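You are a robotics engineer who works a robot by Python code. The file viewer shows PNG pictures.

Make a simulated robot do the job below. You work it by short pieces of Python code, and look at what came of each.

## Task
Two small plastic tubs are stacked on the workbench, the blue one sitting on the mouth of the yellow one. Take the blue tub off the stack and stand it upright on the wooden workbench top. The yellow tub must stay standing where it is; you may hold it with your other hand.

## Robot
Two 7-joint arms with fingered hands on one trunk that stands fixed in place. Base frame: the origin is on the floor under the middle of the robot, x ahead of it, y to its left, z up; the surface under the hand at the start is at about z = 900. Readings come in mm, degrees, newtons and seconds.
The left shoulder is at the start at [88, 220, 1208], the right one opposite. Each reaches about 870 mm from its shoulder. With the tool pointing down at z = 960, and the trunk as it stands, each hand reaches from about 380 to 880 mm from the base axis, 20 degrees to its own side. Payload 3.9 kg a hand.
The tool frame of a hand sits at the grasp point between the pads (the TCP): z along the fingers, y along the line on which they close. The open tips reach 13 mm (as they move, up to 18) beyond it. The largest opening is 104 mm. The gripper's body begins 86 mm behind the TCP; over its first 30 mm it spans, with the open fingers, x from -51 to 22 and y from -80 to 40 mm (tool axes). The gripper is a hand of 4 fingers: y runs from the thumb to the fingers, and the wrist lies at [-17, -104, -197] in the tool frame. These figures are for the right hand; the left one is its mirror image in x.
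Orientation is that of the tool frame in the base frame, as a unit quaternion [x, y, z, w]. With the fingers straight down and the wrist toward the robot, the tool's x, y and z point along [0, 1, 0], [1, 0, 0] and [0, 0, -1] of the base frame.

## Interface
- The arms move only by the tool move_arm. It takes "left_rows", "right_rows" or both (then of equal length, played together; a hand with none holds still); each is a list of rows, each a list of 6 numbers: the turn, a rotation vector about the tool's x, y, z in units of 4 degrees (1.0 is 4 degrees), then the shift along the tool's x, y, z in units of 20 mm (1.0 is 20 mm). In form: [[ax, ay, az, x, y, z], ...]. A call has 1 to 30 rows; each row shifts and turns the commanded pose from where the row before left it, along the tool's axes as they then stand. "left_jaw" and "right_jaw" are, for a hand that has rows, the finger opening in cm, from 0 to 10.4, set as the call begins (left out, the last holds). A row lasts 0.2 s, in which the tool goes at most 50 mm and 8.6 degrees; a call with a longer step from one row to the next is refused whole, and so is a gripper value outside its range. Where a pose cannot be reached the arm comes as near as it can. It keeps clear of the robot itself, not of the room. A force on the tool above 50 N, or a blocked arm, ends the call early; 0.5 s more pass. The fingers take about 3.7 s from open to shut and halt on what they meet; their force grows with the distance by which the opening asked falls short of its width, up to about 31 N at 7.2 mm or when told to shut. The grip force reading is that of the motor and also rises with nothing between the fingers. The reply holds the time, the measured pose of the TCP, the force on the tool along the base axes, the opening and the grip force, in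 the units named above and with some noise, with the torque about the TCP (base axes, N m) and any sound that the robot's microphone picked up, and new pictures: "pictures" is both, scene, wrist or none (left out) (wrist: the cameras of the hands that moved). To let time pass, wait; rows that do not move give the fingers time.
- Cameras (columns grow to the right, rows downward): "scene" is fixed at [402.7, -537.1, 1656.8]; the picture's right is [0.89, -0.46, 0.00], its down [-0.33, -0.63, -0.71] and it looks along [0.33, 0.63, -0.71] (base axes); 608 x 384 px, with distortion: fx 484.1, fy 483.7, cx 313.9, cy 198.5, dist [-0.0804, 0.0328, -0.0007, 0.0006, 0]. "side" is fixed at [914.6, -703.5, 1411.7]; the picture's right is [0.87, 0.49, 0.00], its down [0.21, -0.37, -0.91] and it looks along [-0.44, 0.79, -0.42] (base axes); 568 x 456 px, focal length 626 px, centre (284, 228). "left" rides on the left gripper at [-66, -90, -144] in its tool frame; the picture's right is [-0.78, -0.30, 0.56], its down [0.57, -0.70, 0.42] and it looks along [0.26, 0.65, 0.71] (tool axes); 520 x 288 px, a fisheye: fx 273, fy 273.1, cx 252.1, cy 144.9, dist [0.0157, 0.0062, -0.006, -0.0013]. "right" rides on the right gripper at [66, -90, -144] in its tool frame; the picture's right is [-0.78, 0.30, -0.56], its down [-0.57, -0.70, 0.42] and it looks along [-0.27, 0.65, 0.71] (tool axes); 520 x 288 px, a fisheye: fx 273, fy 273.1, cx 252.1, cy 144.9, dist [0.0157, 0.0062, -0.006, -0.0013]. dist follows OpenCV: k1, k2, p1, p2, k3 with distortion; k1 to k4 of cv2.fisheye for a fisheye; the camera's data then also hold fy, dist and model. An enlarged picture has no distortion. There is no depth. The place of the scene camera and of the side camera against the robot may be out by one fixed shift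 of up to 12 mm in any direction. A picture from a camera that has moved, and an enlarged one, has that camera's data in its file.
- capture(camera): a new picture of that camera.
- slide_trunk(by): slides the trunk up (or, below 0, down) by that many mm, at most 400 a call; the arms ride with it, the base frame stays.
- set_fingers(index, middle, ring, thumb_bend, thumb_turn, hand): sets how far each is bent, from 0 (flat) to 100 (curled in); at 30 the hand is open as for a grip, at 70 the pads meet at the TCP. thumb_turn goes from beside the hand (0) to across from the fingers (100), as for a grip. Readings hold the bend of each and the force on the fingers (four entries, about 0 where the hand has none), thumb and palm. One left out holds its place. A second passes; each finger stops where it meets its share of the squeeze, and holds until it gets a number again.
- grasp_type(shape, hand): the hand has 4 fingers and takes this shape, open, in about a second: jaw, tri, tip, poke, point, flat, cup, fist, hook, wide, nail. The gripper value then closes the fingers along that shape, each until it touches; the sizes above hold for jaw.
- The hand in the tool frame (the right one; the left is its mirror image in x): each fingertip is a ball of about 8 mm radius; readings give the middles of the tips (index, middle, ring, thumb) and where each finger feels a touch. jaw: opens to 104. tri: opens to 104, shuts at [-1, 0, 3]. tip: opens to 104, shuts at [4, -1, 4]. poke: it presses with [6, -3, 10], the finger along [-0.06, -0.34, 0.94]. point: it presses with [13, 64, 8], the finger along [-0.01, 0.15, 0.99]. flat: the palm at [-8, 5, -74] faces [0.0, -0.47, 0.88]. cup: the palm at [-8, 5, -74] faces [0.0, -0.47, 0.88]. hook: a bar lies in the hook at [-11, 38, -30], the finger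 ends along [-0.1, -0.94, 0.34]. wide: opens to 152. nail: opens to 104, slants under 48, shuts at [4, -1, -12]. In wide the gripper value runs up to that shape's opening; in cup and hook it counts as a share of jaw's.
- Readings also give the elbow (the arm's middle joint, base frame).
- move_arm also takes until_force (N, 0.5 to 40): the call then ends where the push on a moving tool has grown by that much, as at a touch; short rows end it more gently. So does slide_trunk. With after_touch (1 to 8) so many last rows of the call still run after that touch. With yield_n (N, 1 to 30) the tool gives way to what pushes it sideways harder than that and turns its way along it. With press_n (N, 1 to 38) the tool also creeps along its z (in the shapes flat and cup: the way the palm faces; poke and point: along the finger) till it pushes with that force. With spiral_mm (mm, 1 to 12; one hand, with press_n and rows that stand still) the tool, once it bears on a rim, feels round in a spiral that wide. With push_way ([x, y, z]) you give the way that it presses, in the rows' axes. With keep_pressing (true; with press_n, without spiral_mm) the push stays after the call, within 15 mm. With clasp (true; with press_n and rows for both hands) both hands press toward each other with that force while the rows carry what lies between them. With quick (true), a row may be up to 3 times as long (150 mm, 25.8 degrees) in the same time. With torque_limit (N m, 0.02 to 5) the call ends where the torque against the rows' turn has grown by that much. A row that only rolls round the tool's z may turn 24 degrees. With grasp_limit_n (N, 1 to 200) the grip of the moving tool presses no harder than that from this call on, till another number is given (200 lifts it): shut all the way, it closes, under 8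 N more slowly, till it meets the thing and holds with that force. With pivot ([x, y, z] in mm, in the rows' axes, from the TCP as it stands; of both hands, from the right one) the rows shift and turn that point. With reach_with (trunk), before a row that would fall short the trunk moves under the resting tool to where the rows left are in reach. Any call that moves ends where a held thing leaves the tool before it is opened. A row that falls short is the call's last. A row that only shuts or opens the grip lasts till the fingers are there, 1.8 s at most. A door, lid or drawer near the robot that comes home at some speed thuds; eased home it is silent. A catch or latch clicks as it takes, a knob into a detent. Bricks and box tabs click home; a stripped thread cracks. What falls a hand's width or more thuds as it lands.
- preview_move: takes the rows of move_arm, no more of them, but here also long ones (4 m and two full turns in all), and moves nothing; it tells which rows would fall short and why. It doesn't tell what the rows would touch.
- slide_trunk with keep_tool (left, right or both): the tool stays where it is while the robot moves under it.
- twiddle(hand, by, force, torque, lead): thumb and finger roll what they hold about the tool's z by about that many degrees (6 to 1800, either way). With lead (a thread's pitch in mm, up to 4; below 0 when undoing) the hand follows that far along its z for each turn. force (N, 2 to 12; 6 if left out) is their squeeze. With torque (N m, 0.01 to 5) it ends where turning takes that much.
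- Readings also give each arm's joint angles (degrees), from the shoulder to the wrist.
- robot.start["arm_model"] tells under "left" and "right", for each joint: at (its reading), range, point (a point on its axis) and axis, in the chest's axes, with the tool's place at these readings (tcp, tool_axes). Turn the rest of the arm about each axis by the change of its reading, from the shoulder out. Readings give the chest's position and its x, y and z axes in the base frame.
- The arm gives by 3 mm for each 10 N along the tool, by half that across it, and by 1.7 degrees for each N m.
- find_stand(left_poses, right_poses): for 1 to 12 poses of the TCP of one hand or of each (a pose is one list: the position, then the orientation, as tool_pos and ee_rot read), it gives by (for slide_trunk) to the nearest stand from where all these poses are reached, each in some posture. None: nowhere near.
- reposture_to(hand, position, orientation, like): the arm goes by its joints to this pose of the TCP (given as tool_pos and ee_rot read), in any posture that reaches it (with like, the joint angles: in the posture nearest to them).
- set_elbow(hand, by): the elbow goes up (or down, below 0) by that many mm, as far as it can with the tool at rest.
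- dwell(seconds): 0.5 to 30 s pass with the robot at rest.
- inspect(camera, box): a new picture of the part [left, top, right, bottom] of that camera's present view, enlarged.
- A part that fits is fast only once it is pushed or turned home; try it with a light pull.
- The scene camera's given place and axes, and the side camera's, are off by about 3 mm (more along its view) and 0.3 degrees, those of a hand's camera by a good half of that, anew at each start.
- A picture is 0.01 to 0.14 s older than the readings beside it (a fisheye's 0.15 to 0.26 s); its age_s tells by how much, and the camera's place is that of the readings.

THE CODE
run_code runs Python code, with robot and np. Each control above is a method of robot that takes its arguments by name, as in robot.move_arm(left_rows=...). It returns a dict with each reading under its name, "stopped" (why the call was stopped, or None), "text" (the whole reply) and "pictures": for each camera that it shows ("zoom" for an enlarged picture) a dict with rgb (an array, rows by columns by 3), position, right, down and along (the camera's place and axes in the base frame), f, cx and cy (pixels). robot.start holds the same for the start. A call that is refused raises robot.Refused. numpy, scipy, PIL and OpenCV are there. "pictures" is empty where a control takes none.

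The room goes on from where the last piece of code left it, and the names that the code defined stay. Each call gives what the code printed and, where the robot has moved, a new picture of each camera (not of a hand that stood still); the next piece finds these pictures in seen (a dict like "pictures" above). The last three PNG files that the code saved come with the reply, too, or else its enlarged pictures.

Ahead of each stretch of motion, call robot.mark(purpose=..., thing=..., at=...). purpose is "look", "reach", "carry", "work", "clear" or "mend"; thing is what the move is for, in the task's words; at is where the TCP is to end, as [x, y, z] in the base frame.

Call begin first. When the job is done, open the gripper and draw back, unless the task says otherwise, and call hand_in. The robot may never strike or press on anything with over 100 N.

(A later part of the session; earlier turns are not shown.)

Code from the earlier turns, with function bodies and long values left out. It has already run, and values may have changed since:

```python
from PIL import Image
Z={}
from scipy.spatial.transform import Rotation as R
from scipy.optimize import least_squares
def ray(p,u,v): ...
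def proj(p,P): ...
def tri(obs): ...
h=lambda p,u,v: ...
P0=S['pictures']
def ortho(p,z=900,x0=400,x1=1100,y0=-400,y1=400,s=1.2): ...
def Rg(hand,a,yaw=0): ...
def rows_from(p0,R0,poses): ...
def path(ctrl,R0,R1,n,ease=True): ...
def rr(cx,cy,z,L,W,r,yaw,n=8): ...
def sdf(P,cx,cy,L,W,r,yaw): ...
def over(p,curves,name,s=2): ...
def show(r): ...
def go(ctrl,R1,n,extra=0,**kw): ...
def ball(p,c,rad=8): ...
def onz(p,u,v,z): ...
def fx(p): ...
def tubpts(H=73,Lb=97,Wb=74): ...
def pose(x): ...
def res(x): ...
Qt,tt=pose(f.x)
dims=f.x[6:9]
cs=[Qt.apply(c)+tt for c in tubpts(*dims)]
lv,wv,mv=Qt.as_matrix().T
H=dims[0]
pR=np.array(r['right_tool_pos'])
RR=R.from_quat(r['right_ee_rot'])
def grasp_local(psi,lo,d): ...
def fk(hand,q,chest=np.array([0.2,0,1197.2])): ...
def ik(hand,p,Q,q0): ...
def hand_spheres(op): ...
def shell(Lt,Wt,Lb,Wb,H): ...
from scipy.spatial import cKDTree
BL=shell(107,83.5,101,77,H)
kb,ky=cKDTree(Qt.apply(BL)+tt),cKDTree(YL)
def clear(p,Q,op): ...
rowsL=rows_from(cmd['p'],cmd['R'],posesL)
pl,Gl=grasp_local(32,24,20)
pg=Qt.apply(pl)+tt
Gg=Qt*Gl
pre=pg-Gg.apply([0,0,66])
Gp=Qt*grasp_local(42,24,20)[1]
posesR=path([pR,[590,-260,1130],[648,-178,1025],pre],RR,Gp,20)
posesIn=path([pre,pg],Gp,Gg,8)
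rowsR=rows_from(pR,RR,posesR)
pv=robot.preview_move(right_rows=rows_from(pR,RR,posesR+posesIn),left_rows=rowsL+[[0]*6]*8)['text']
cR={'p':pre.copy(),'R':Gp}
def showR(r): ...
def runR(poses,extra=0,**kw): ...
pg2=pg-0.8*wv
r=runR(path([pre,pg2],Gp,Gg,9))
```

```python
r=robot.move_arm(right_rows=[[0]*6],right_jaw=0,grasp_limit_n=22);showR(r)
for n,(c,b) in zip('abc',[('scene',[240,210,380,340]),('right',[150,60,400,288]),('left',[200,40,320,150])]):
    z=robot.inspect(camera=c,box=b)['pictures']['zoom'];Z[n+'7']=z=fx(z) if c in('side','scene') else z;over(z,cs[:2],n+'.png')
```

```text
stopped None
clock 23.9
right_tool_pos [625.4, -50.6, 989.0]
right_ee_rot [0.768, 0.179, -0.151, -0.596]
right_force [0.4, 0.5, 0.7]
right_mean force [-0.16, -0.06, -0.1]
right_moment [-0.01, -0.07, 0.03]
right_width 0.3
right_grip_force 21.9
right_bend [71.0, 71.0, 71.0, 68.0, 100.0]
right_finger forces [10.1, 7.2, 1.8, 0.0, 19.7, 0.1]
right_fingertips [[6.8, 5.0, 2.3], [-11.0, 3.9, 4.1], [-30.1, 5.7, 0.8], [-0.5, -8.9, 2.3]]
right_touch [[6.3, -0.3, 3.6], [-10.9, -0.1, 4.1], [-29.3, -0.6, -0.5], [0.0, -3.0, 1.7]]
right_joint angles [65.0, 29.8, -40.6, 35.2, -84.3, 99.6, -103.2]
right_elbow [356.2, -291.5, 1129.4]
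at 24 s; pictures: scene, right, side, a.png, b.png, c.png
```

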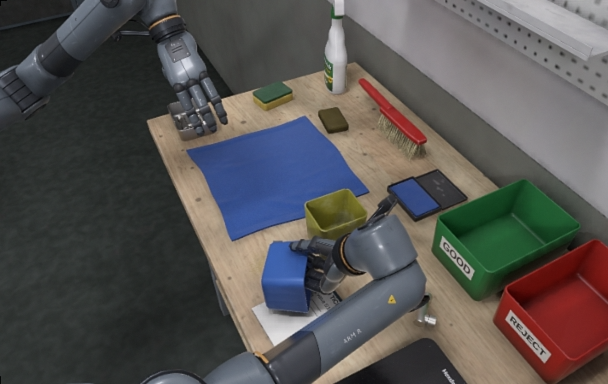

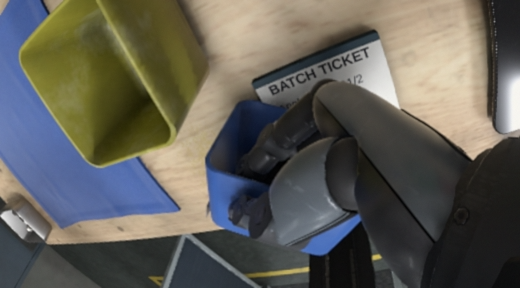

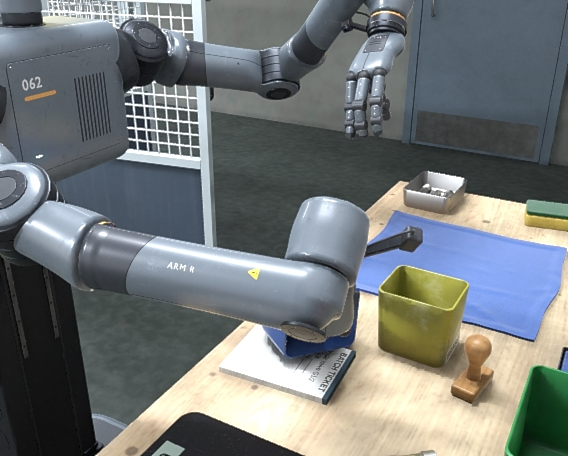

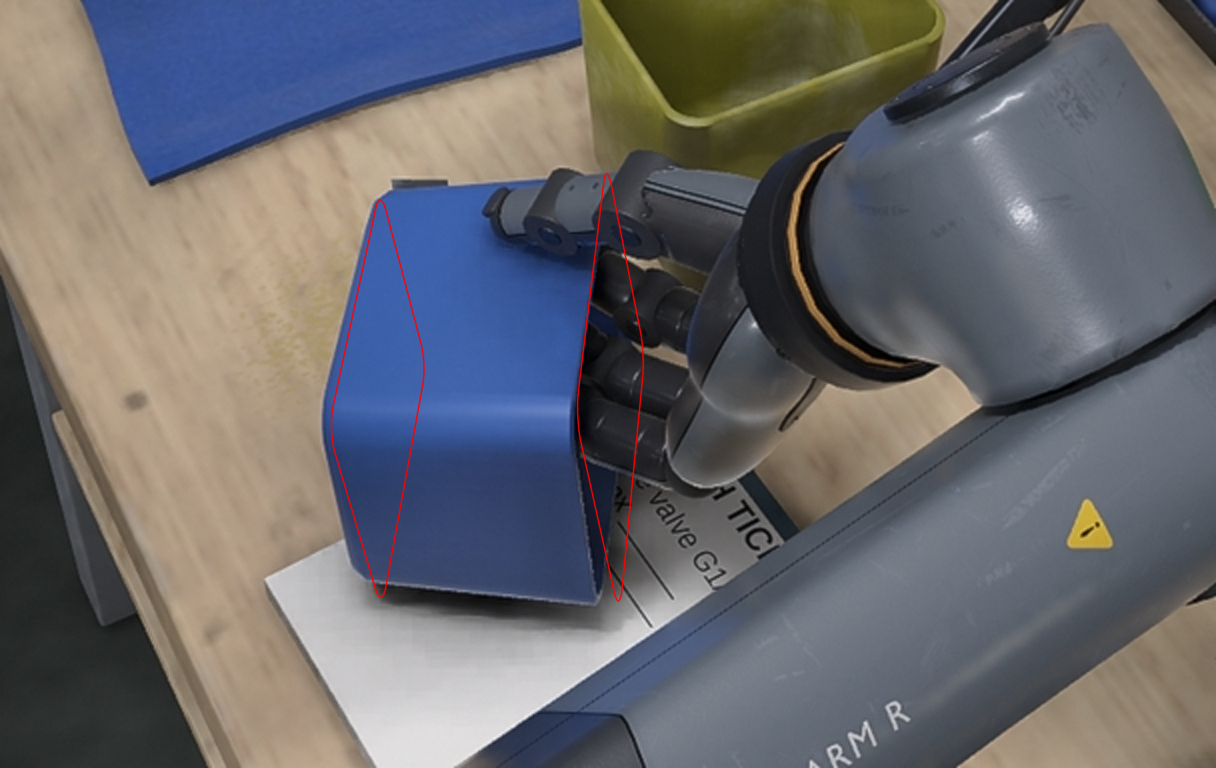

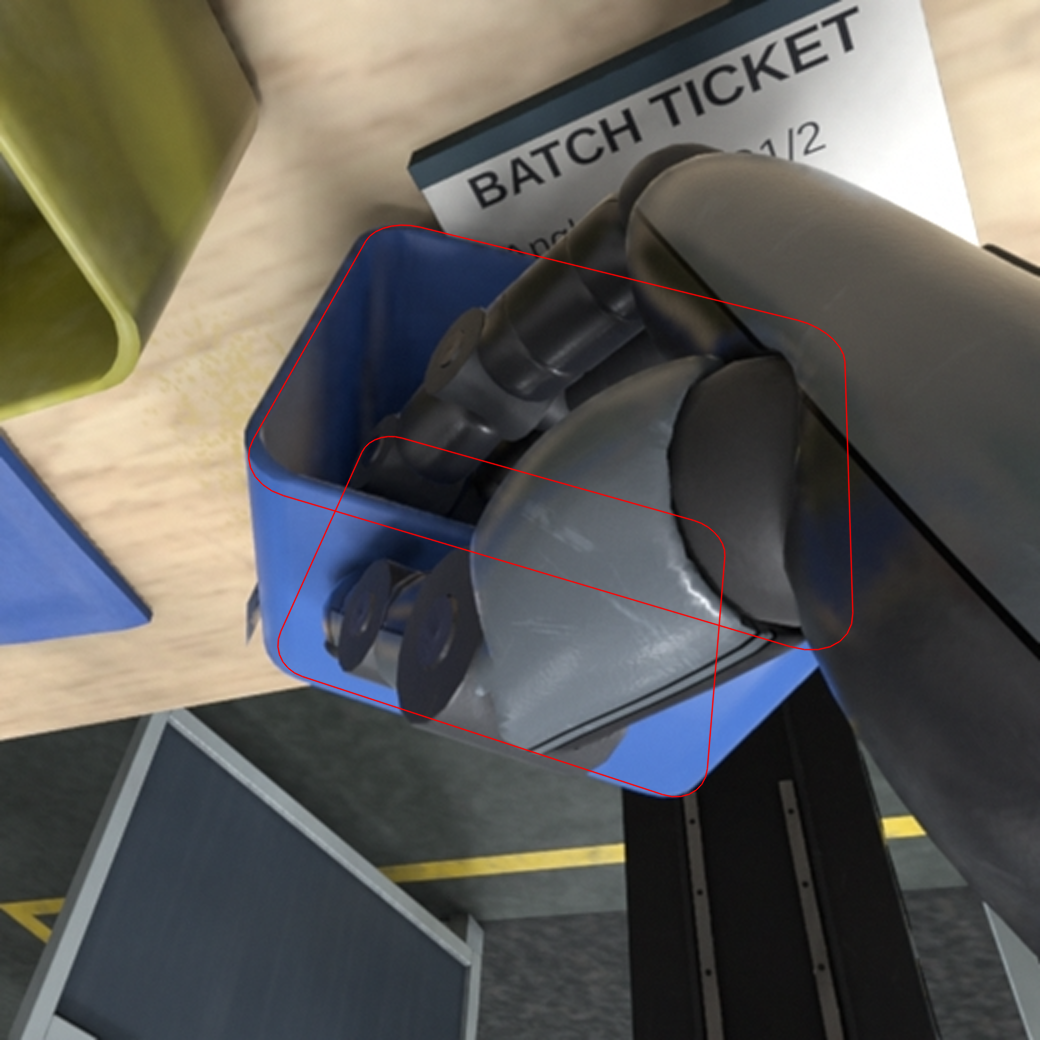

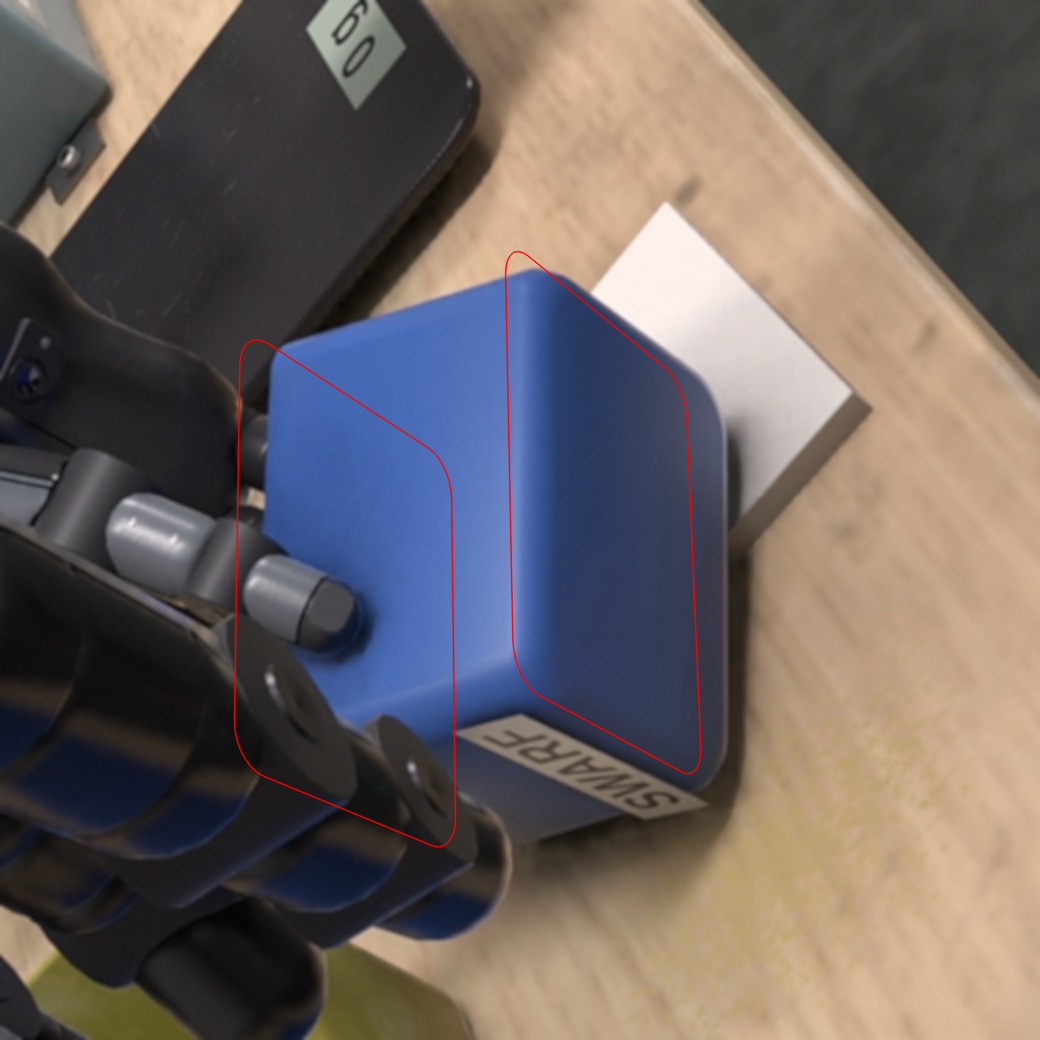

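```python
from scipy.spatial import ConvexHull
def fit(sil,rim,Q0,t0):
    def res(x):
        Q=R.from_rotvec(x[3:6])*Q0;t=t0+x[:3];cs=[Q.apply(c)+t for c in tubpts(*dims)];out=[]
        for grp,P in((sil,np.vstack(cs)),(rim,cs[0])):
            for p,pts in grp:
                eq=ConvexHull(proj(p,P)).equations;s=np.linalg.norm(t-p['position'])/p['f']
                for u,v in pts:
                    _,a,b=h(p,u,v);out.append((eq[:,:2]@[a,b]+eq[:,2]).max()*s)
        return np.r_[out,x[:3]*.02,x[3:]*1]
    f=least_squares(res,np.zeros(6),x_scale=[1,1,1,.02,.02,.02]);print(f.x[:3].round(1),np.degrees(f.x[3:]).round(1),f.fun.round(1))
    return R.from_rotvec(f.x[3:6])*Q0,t0+f.x[:3]
Q1,t1=fit([(Z['a7'],[(372,205),(348,300),(323,415),(336,500),(352,567),(375,583),(480,593),(595,604),(470,184)]),
           (Z['b7'],[(400,225),(500,248),(300,335),(245,440),(256,560),(270,668),(350,700),(620,782),(680,797),(770,712)])],
          [(Z['a7'],[(587,300),(577,420),(589,540)])],Qt,tt)
pn=np.array(r['right_tool_pos']);Rn=R.from_quat(r['right_ee_rot'])
Qh=Rn.inv()*Q1;th=Rn.inv().apply(t1-pn)   # tub in tool frame
ch=th+Qh.apply([0,0,H/2])
Qf=R.from_euler('z',85,degrees=True);Gf=Qf*Qh.inv()
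c0=cR['p']+cR['R'].apply(ch);cf=np.array([580,18,900+H/2+18])
cp=path([c0,c0+[-8,0,45],[580,-30,990],[580,18,985],cf],cR['R'],Gf,22)
posesC=[(c-Q.apply(ch),Q) for c,Q in cp]
for p,Q in posesC[::2]+posesC[-1:]:
    B=Q.apply(Qh.apply(BL)+th)+p
    print(p.round(),'tub low',B[:,2].min().round(),'to yellow',ky.query(B)[0].min().round(),'hand to yellow',clear(p,Q,3)[1])
rows=rows_from(cR['p'],cR['R'],posesC);print(np.linalg.norm(np.array(rows)[:,:3],axis=1).max()*4)
print(robot.preview_move(right_rows=rows_from(cR['p'],cR['R'],posesC+[(posesC[-1][0]-[0,0,22],Gf),(posesC[-1][0]+Gf.apply([0,0,-90]),Gf)]))['text'])
```

```text
[0.9 3.5 1.5] [ 2.3  0.9 -2.1] [ 0.2  0.1 -0.9  0.5  0.8 -0.6  0.1  1.  -0.5  0.4  0.9  1.6  1.1  0.1
  0.3  0.2 -1.3  0.6  1.5  1.4 -0.8  1.   0.   0.1  0.   0.   0.  -0. ]
[626. -50. 990.] tub low 908.0 to yellow 25.0 hand to yellow 41.5
[623. -49. 998.] tub low 914.0 to yellow 27.0 hand to yellow 42.0
[ 615.  -44. 1009.] tub low 922.0 to yellow 27.0 hand to yellow 41.8
[ 603.  -35. 1020.] tub low 930.0 to yellow 25.0 hand to yellow 40.8
[ 590.  -19. 1025.] tub low 933.0 to yellow 27.0 hand to yellow 45.7
[ 576.   -0. 1023.] tub low 932.0 to yellow 32.0 hand to yellow 57.0
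[ 564.   18. 1015.] tub low 930.0 to yellow 39.0 hand to yellow 65.9
[ 555.   33. 1003.] tub low 927.0 to yellow 46.0 hand to yellow 72.6
[549.  41. 989.] tub low 923.0 to yellow 54.0 hand to yellow 77.7
[546.  44. 978.] tub low 920.0 to yellow 59.0 hand to yellow 81.5
[544.  44. 971.] tub low 918.0 to yellow 62.0 hand to yellow 83.6
[544.  44. 970.] tub low 918.0 to yellow 62.0 hand to yellow 83.9
6.32749594343501
every row is in reach
right fingertips at the last pose, as now bent (base frame): [[538.0, 6.0, 1049.0], [538.0, -9.0, 1039.0], [537.0, -27.0, 1033.0], [524.0, 1.0, 1045.0]]
at 24 s; pictures: scene, side
```

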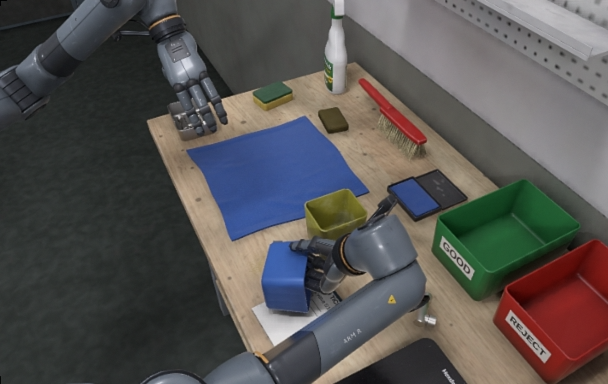

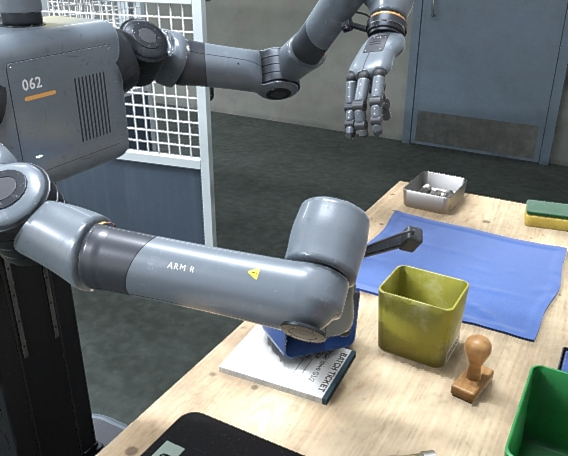

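```python
cf=np.array([587,18,900+H/2+18])
cp=path([c0,c0+[-8,0,45],[578,-30,990],[580,18,985],cf],cR['R'],Gf,22)
posesC=[(c-Q.apply(ch),Q) for c,Q in cp]
robot.mark(purpose='mend',thing='blue tub',at=[round(float(v)) for v in posesC[-1][0]-[0,0,18]])
r=runR(posesC);showR(r)
pn=np.array(r['right_tool_pos']);Rn=R.from_quat(r['right_ee_rot'])
Q2=Rn*Qh;t2=pn+Rn.apply(th);cs=[Q2.apply(c)+t2 for c in tubpts(*dims)]
for n,(c,b) in zip('abc',[('side',[230,200,450,390]),('right',[150,60,400,288]),('left',[215,65,335,175])]):
    z=robot.inspect(camera=c,box=b)['pictures']['zoom'];Z[n+'8']=z=fx(z) if c in('side','scene') else z;over(z,cs[:2],n+'.png')
```

```text
stopped None
clock 28.7
right_tool_pos [550.6, 42.7, 969.1]
right_ee_rot [0.711, 0.653, 0.219, -0.142]
right_force [0.2, -0.2, -1.2]
right_mean force None
right_moment [0.02, 0.04, 0.0]
right_width 0.3
right_grip_force 21.9
right_bend [71.0, 71.0, 71.0, 68.0, 100.0]
right_finger forces [11.5, 7.3, 0.7, 0.1, 19.6, 0.0]
right_fingertips [[6.8, 5.0, 2.3], [-11.0, 3.8, 4.6], [-30.2, 5.3, 0.5], [-0.5, -8.9, 2.3]]
right_touch [[8.8, -0.3, 1.4], [-11.9, -0.8, 3.4], [-29.3, -1.4, -0.7], [0.3, -2.7, 1.6]]
right_joint angles [54.0, 47.5, -52.4, 111.3, -143.0, 62.8, -91.5]
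right_elbow [305.6, -381.8, 1109.9]
at 29 s; pictures: scene, right, side, a.png, b.png, c.png
```

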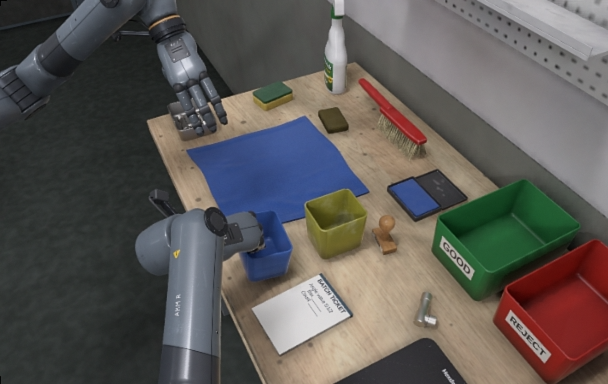

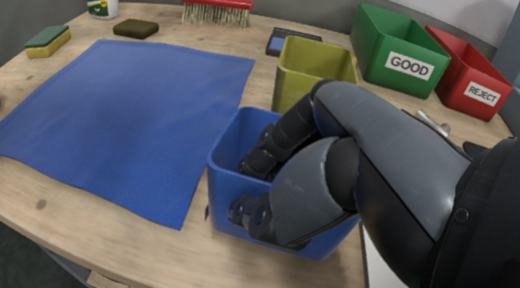

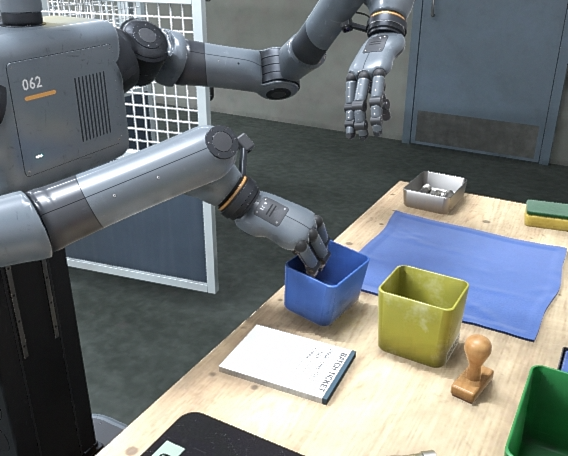

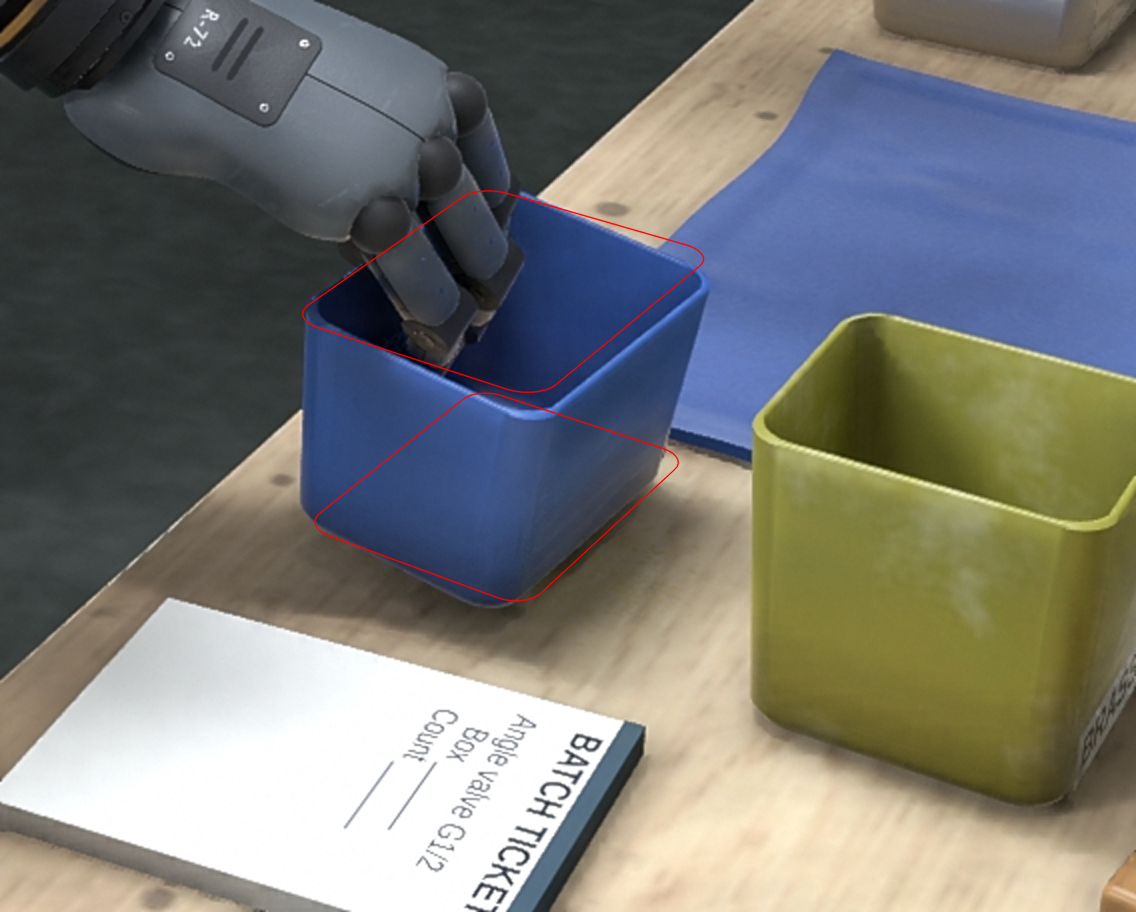

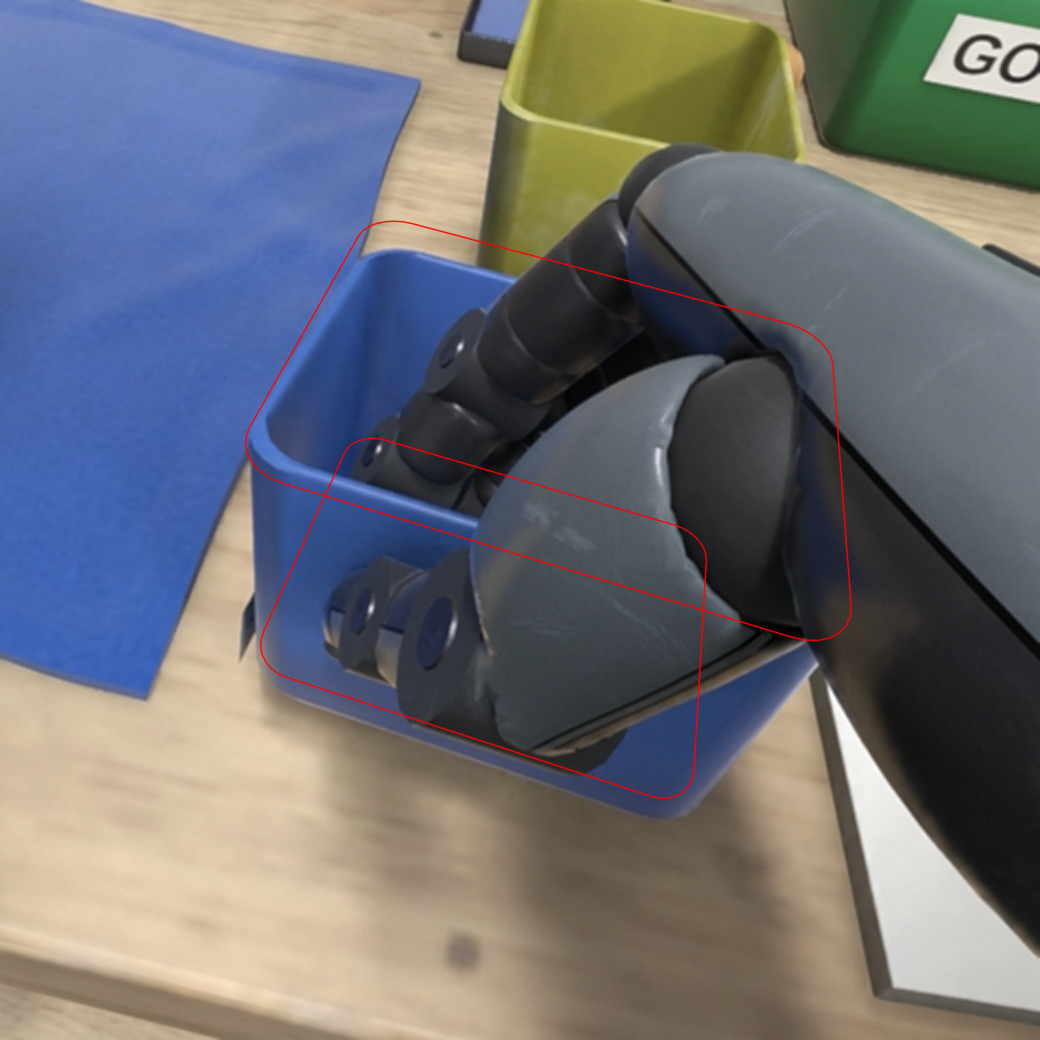

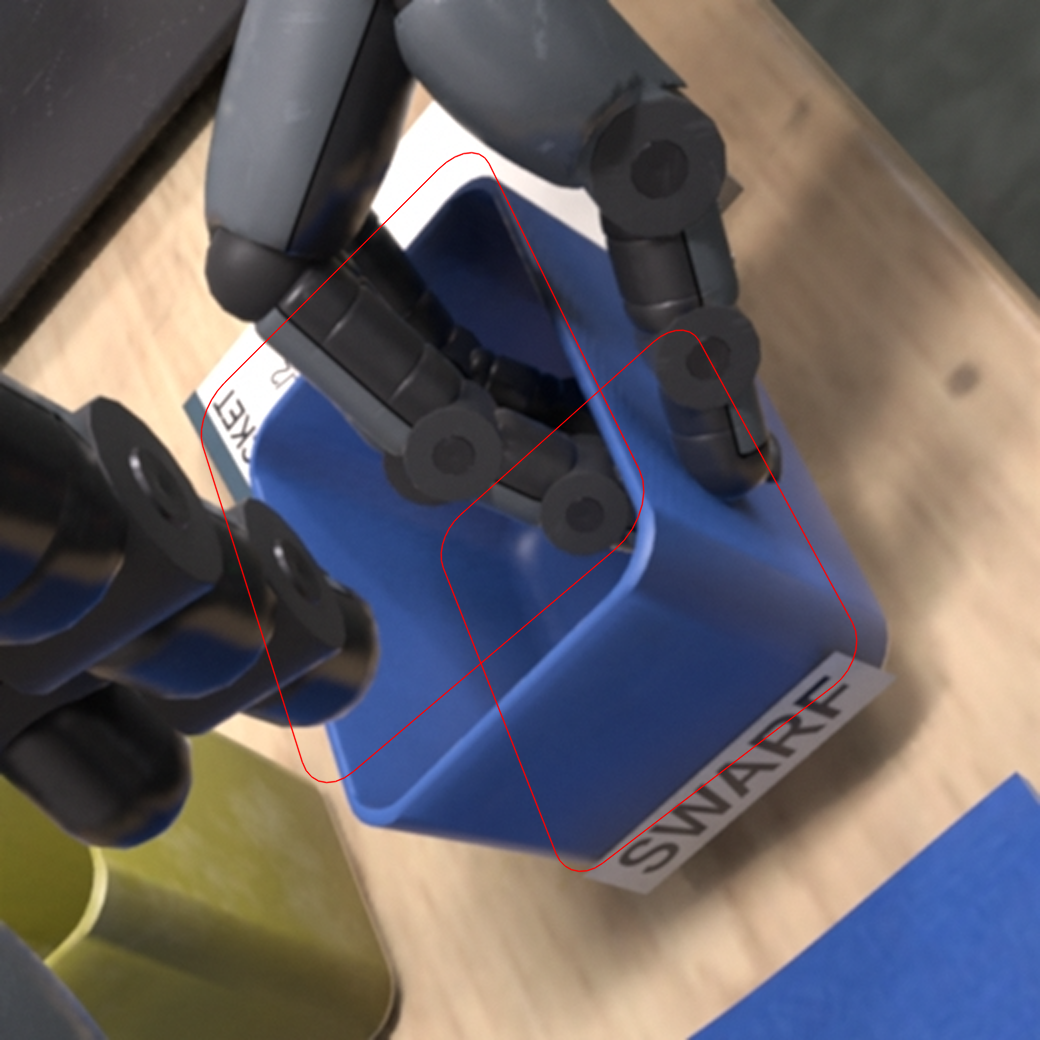

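```python
Q3,t3=fit([(Z['a8'],[(305,320),(303,410),(301,500),(315,521),(390,562),(465,601),(495,607),(590,540),(657,478),(684,380),(708,287),(695,270),(610,229),(530,194)]),
           (Z['b8'],[(395,250),(490,269),(305,340),(248,440),(254,560),(264,665),(300,700),(450,752),(660,818),(750,745)])],
          [(Z['a8'],[(420,372),(530,419),(630,352)])],Q2,t2)
up=Q3.apply([0,0,1]);print('up',up.round(3),t3.round(1))
ax=np.cross(up,[0,0,1]);ang=np.arcsin(np.linalg.norm(ax));dR=R.from_rotvec(ax/np.linalg.norm(ax)*ang)
base=dR.apply(t3-pn);print(np.degrees(ang),base)
assert np.degrees(ang)<9
tgt=np.array([586,17,900])-base;G2=dR*cR['R'];print(tgt)
robot.mark(purpose='carry',thing='blue tub',at=[round(float(v)) for v in tgt])
poses=path([cR['p'],tgt+[0,0,3]],cR['R'],G2,5,False)+[(tgt+[0,0,dz],G2) for dz in(1,-1,-3,-5)]
r=runR(poses,until_force=2.5);showR(r)
pn=np.array(r['right_tool_pos'])
cs=[(dR*Q3).apply(c)+[pn[0]+base[0],pn[1]+base[1],900] for c in tubpts(*dims)]
for n,(c,b) in zip('abc',[('side',[250,220,410,360]),('right',[150,60,400,288]),('left',[215,70,335,180])]):
    z=robot.inspect(camera=c,box=b)['pictures']['zoom'];Z[n+'9']=z=fx(z) if c in('side','scene') else z;over(z,cs[:2],n+'.png')
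```

```text
[-7.1 -0.7 -1.3] [-0.   7.6 -0.7] [ 1.1 -0.4 -1.9 -1.6 -0.9 -0.8 -1.7  0.4  0.3  0.3 -0.2 -0.2  0.9  0.9
 -2.  -1.  -0.3  1.4 -0.  -2.4 -0.   0.4 -0.6  1.   1.7  1.5 -0.1 -0.1
 -0.  -0.  -0.   0.1 -0. ]
up [ 0.133 -0.001  0.991] [579.2  16.3 916. ]
7.623919174604561 [ 35.37930332 -26.46196548 -48.7905912 ]
[550.62069668  43.46196548 948.7905912 ]
stopped stopped in row 7 (right hand): the force on the tool changed by as much as was asked; the commanded pose now lies on the row's line, as far along as the tool got
clock 30.6
right_tool_pos [550.4, 43.6, 954.1]
right_ee_rot [0.694, 0.662, 0.265, -0.096]
right_force [-0.1, 0.3, 0.3]
right_mean force None
right_moment [0.01, 0.03, -0.01]
right_width 0.0
right_grip_force 22.1
right_bend [71.0, 71.0, 71.0, 68.0, 100.0]
right_finger forces [11.2, 7.3, 0.5, 0.0, 19.1, 0.0]
right_fingertips [[6.8, 5.0, 2.3], [-11.0, 3.8, 4.6], [-30.2, 5.3, 0.5], [-0.5, -8.9, 2.3]]
right_touch [[8.1, -0.6, 1.3], [-11.3, -0.9, 2.7], [-29.3, -2.0, -0.9], [-0.2, -2.7, 2.7]]
right_joint angles [50.6, 47.5, -54.6, 115.2, -156.3, 60.6, -86.7]
right_elbow [298.9, -384.5, 1097.9]
at 31 s; pictures: scene, right, side, a.png, b.png, c.png
```

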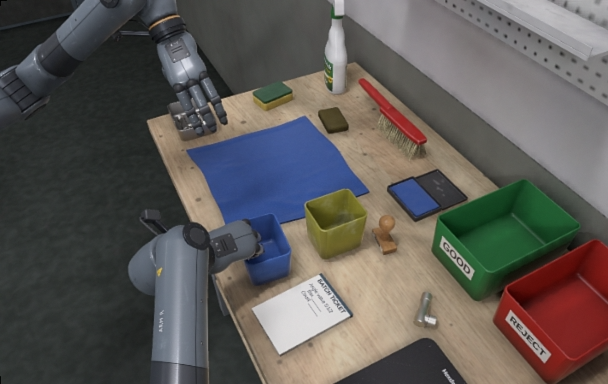

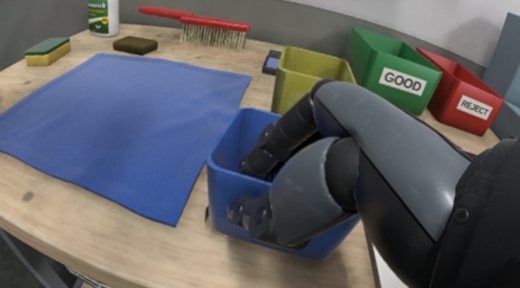

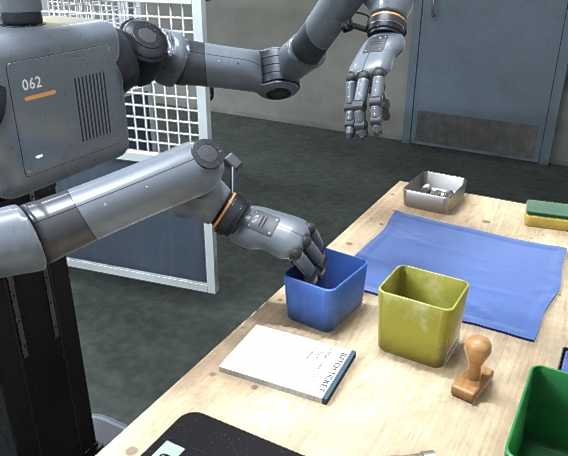

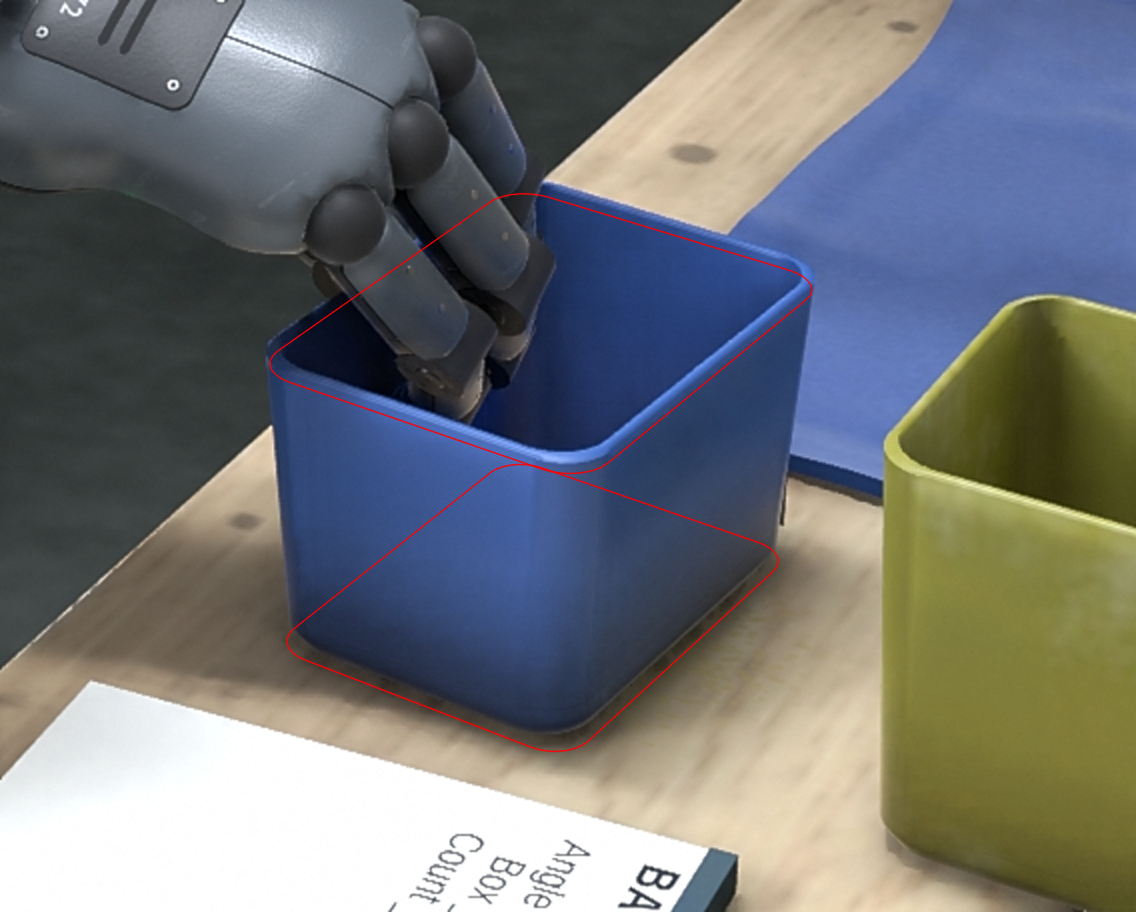

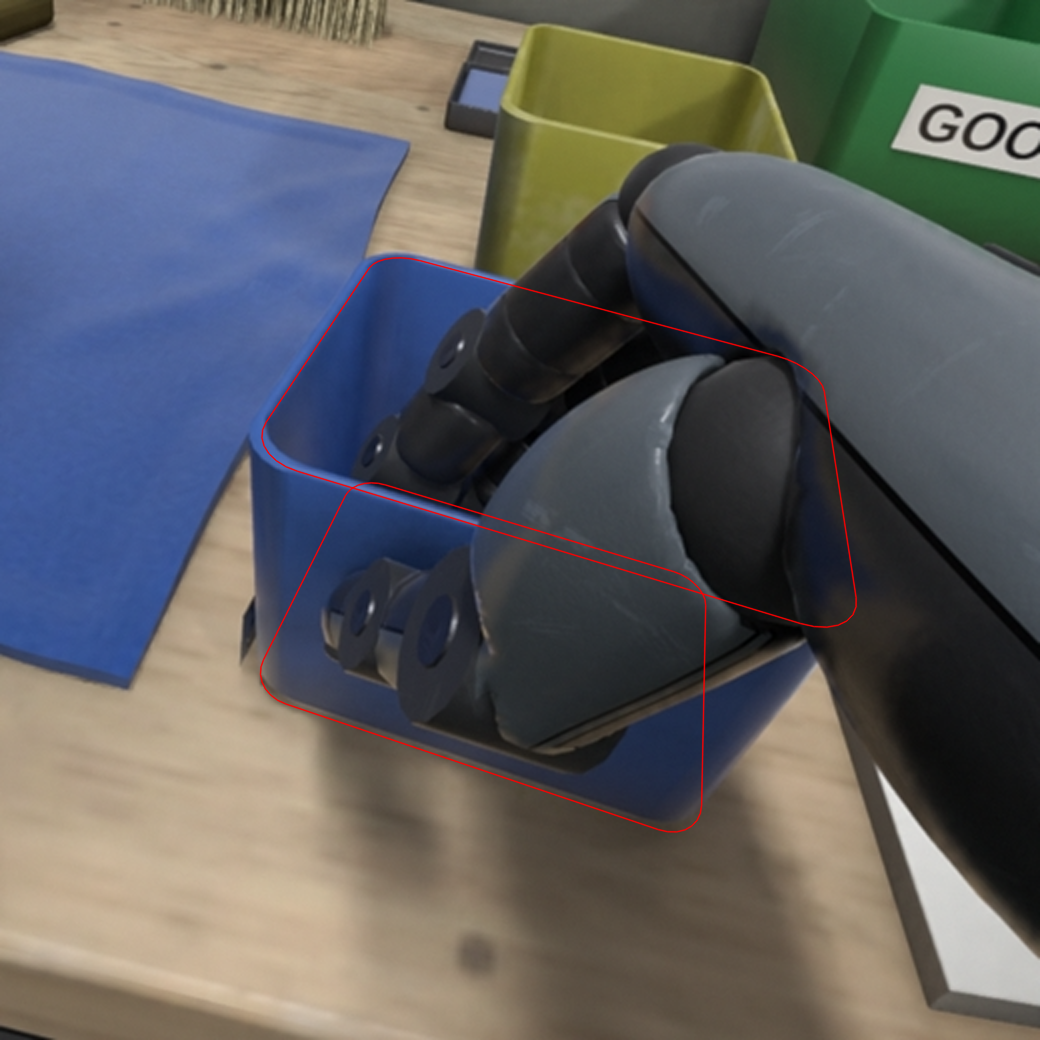

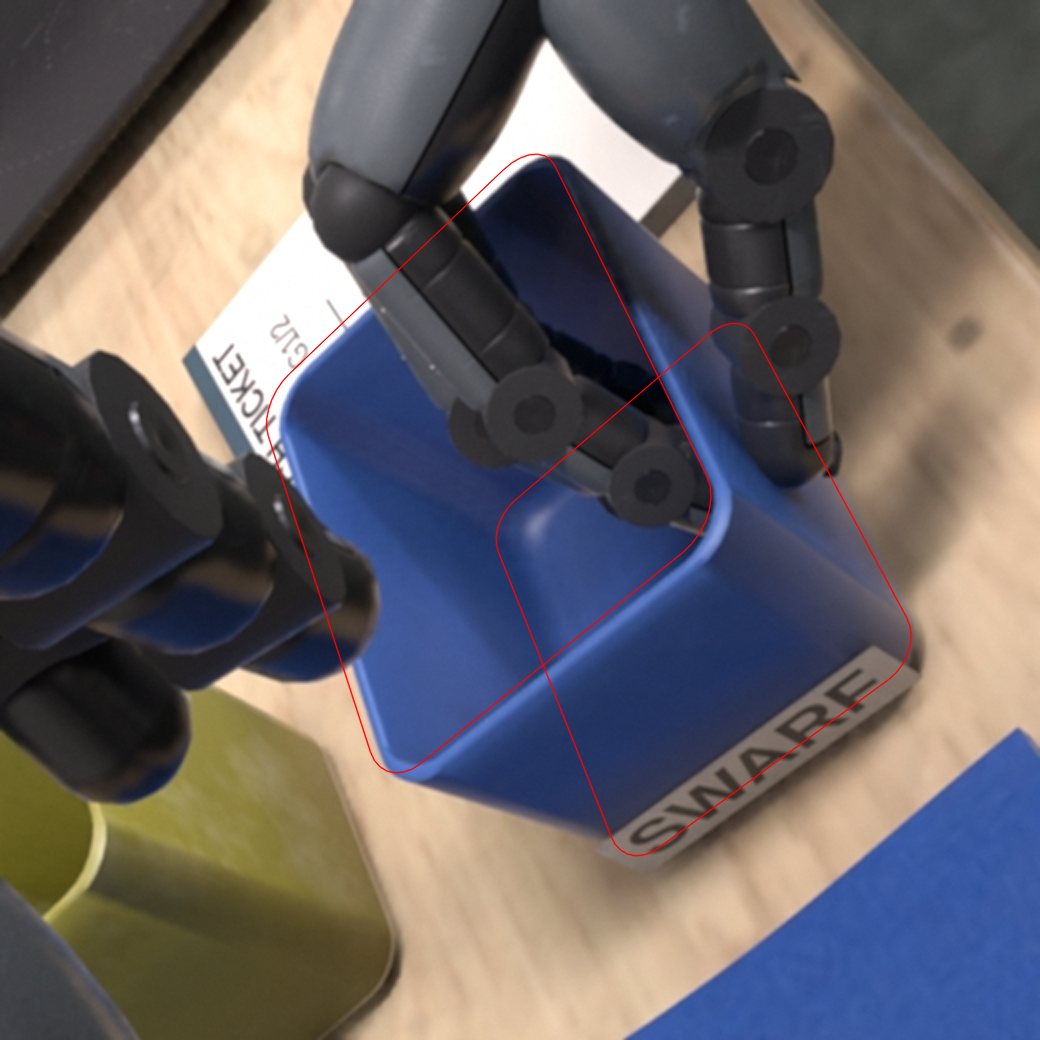

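```python
Q4=dR*Q3;t4=np.array([pn[0]+base[0]-1,pn[1]+base[1],903.])
kb=cKDTree(Q4.apply(BL)+t4)
out=Q4.apply([-np.sin(np.radians(25)),0,np.cos(np.radians(25))])
print([clear(cR['p']+s*out,cR['R'],28) for s in(0,10,20,30,40,50,70)])
endp=cR['p']+np.array([-35,-130,165])
robot.mark(purpose='clear',thing='blue tub',at=[round(float(v)) for v in endp])
r=robot.move_arm(right_rows=[[0]*6],right_jaw=2.8);showR(r)
for n,(c,b) in zip('ab',[('side',[250,220,410,360]),('left',[215,70,335,180])]):
    z=robot.inspect(camera=c,box=b)['pictures']['zoom'];z=fx(z) if c in('side','scene') else z;over(z,cs[:2],n+'.png')
```

```text
[[7.4, 79.4, 933.5], [8.0, 79.6, 942.6], [7.5, 80.7, 951.7], [7.2, 82.6, 960.7], [7.9, 85.2, 969.8], [12.4, 88.0, 978.8], [23.6, 93.5, 997.0]]
stopped None
clock 32.1
right_tool_pos [549.7, 43.3, 953.1]
right_ee_rot [0.694, 0.662, 0.265, -0.096]
right_force [-0.5, 0.3, -0.1]
right_mean force [-0.1, 0.07, 0.23]
right_moment [0.0, 0.01, -0.05]
right_width 27.2
right_grip_force 0.0
right_bend [59.0, 60.0, 59.0, 59.0, 100.0]
right_finger forces [0.1, 0.0, 0.0, 0.0, 0.1, 0.0]
right_fingertips [[8.8, 22.0, 4.0], [-10.8, 21.0, 3.9], [-30.7, 21.6, 0.1], [-0.4, -23.0, 3.4]]
right_touch None
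right_joint angles [50.5, 47.6, -54.6, 115.4, -156.3, 60.5, -86.7]
right_elbow [302.0, -385.4, 1096.9]
at 32 s; pictures: scene, right, side, a.png, b.png
```

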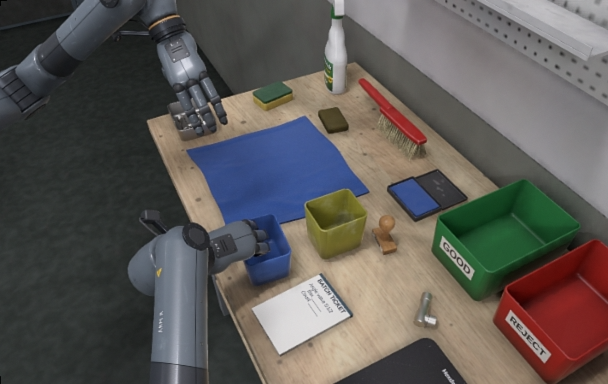

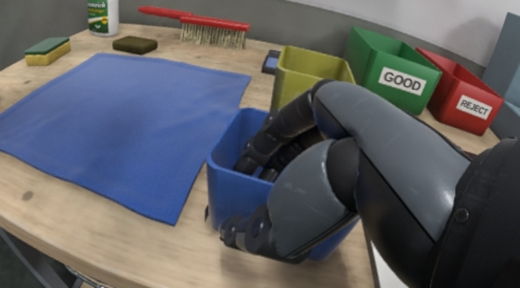

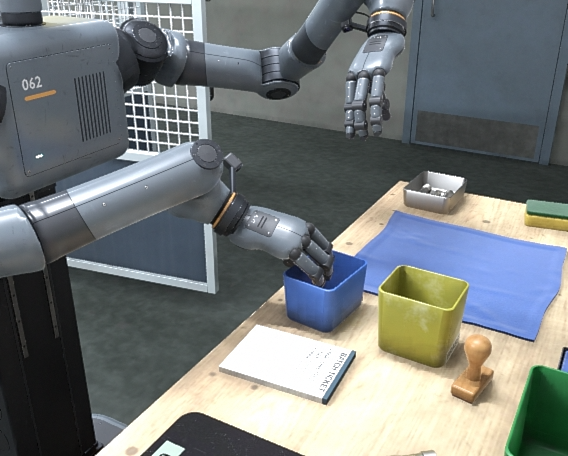

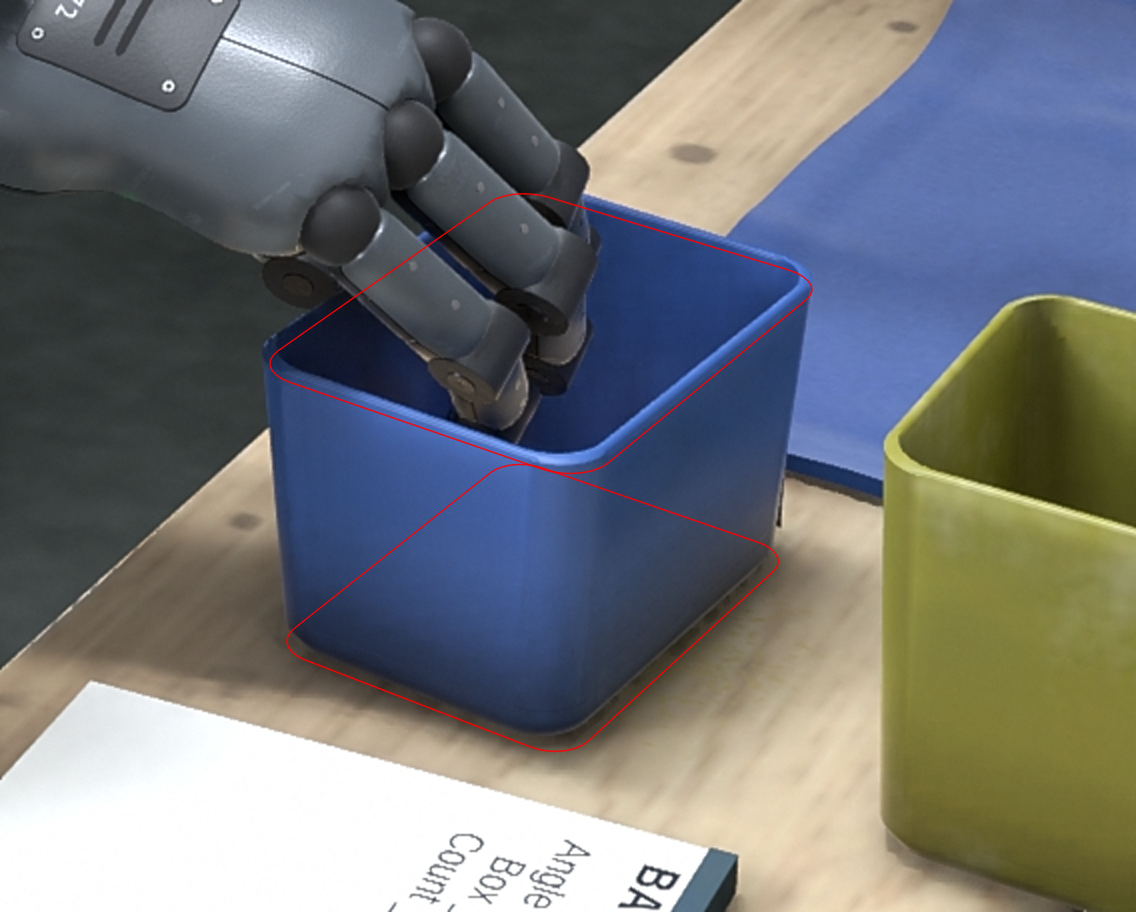

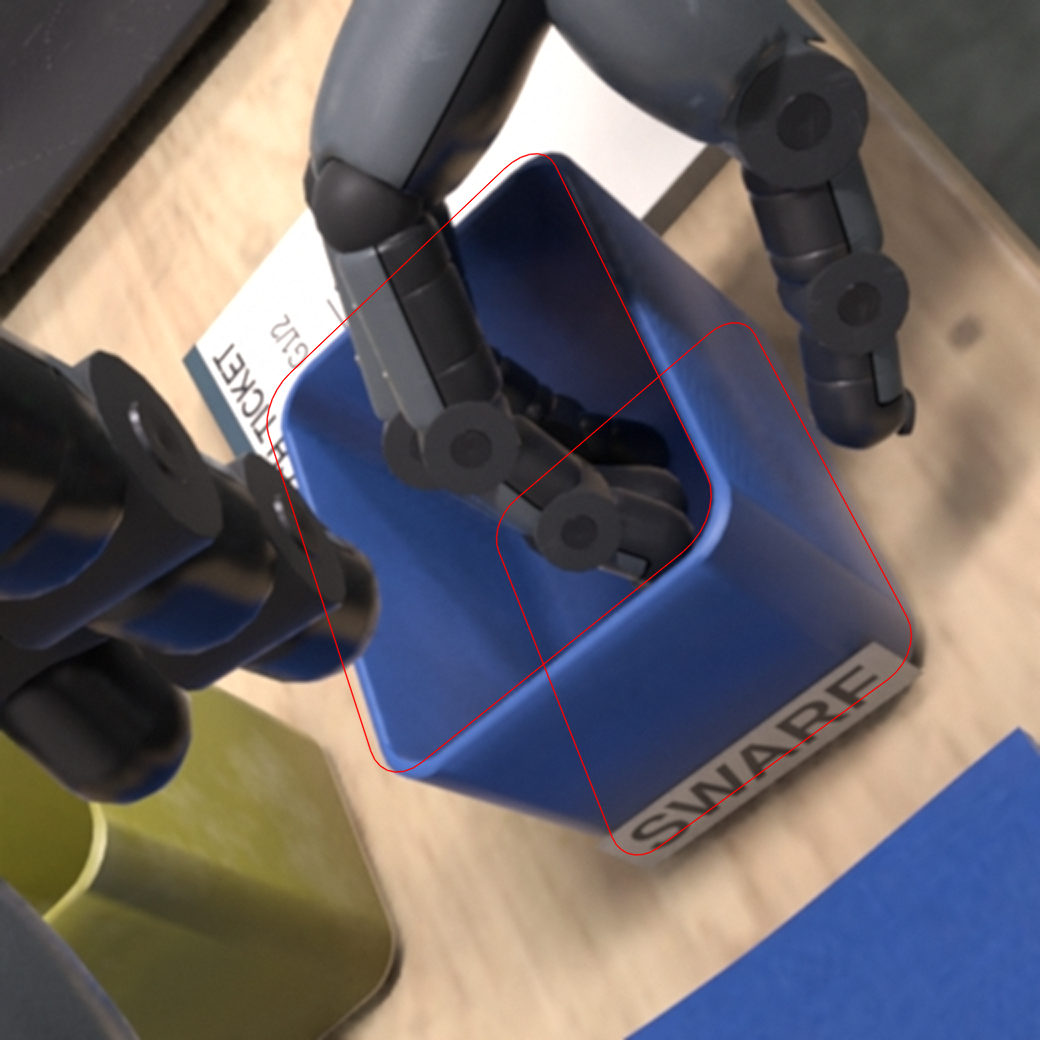

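```python
p0=cR['p'].copy();endp=p0+np.array([-25,-140,165])
poses=path([p0,p0+95*out,endp],cR['R'],cR['R'],14)
print([clear(p,Q,28)[0] for p,Q in poses],[clear(p,Q,104)[0] for p,Q in poses[5:]])
robot.mark(purpose='clear',thing='blue tub',at=[round(float(v)) for v in endp])
r=runR(poses[:6])
if not r['stopped']: r=runR(poses[6:],right_jaw=10.4)
showR(r)
z=fx(robot.inspect(camera='side',box=[210,220,510,420])['pictures']['zoom']);over(z,[],'a.png')
fin=robot.capture(camera='scene')['pictures']['scene']
fs=robot.capture(camera='side')['pictures']['side']
Image.fromarray(((fs['rgb'].astype(float)+P0['side']['rgb'])/2).astype(np.uint8)).resize((1136,912)).save('b.png')
z=robot.inspect(camera='left',box=[200,50,360,210])['pictures']['zoom'];over(z,[],'c.png')
```

```text
[7.5, 8.1, 7.6, 7.4, 14.0, 21.4, 39.4, 61.2, 83.4, 102.0, 118.5, 131.6, 140.0, 142.9] [27.2, 46.4, 68.5, 91.0, 109.0, 124.6, 137.1, 145.2, 148.0]
stopped None
clock 35.7
right_tool_pos [526.6, -96.7, 1118.3]
right_ee_rot [0.694, 0.662, 0.265, -0.096]
right_force [-0.5, -0.4, -0.3]
right_mean force None
right_moment [0.04, 0.0, 0.02]
right_width 103.1
right_grip_force 0.1
right_bend [32.0, 30.0, 30.0, 30.0, 98.0]
right_finger forces [0.0, 0.0, 0.0, 0.1, 0.0, 0.1]
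right_fingertips [[12.2, 56.1, 4.1], [-11.7, 60.0, 3.4], [-34.5, 59.1, 0.4], [0.3, -59.5, 0.8]]
right_touch None
right_joint angles [51.1, 84.7, -34.2, 126.6, -114.5, 52.4, -102.0]
right_elbow [198.7, -490.1, 1224.5]
at 36 s; pictures: scene, right, side, a.png, b.png, c.png
```

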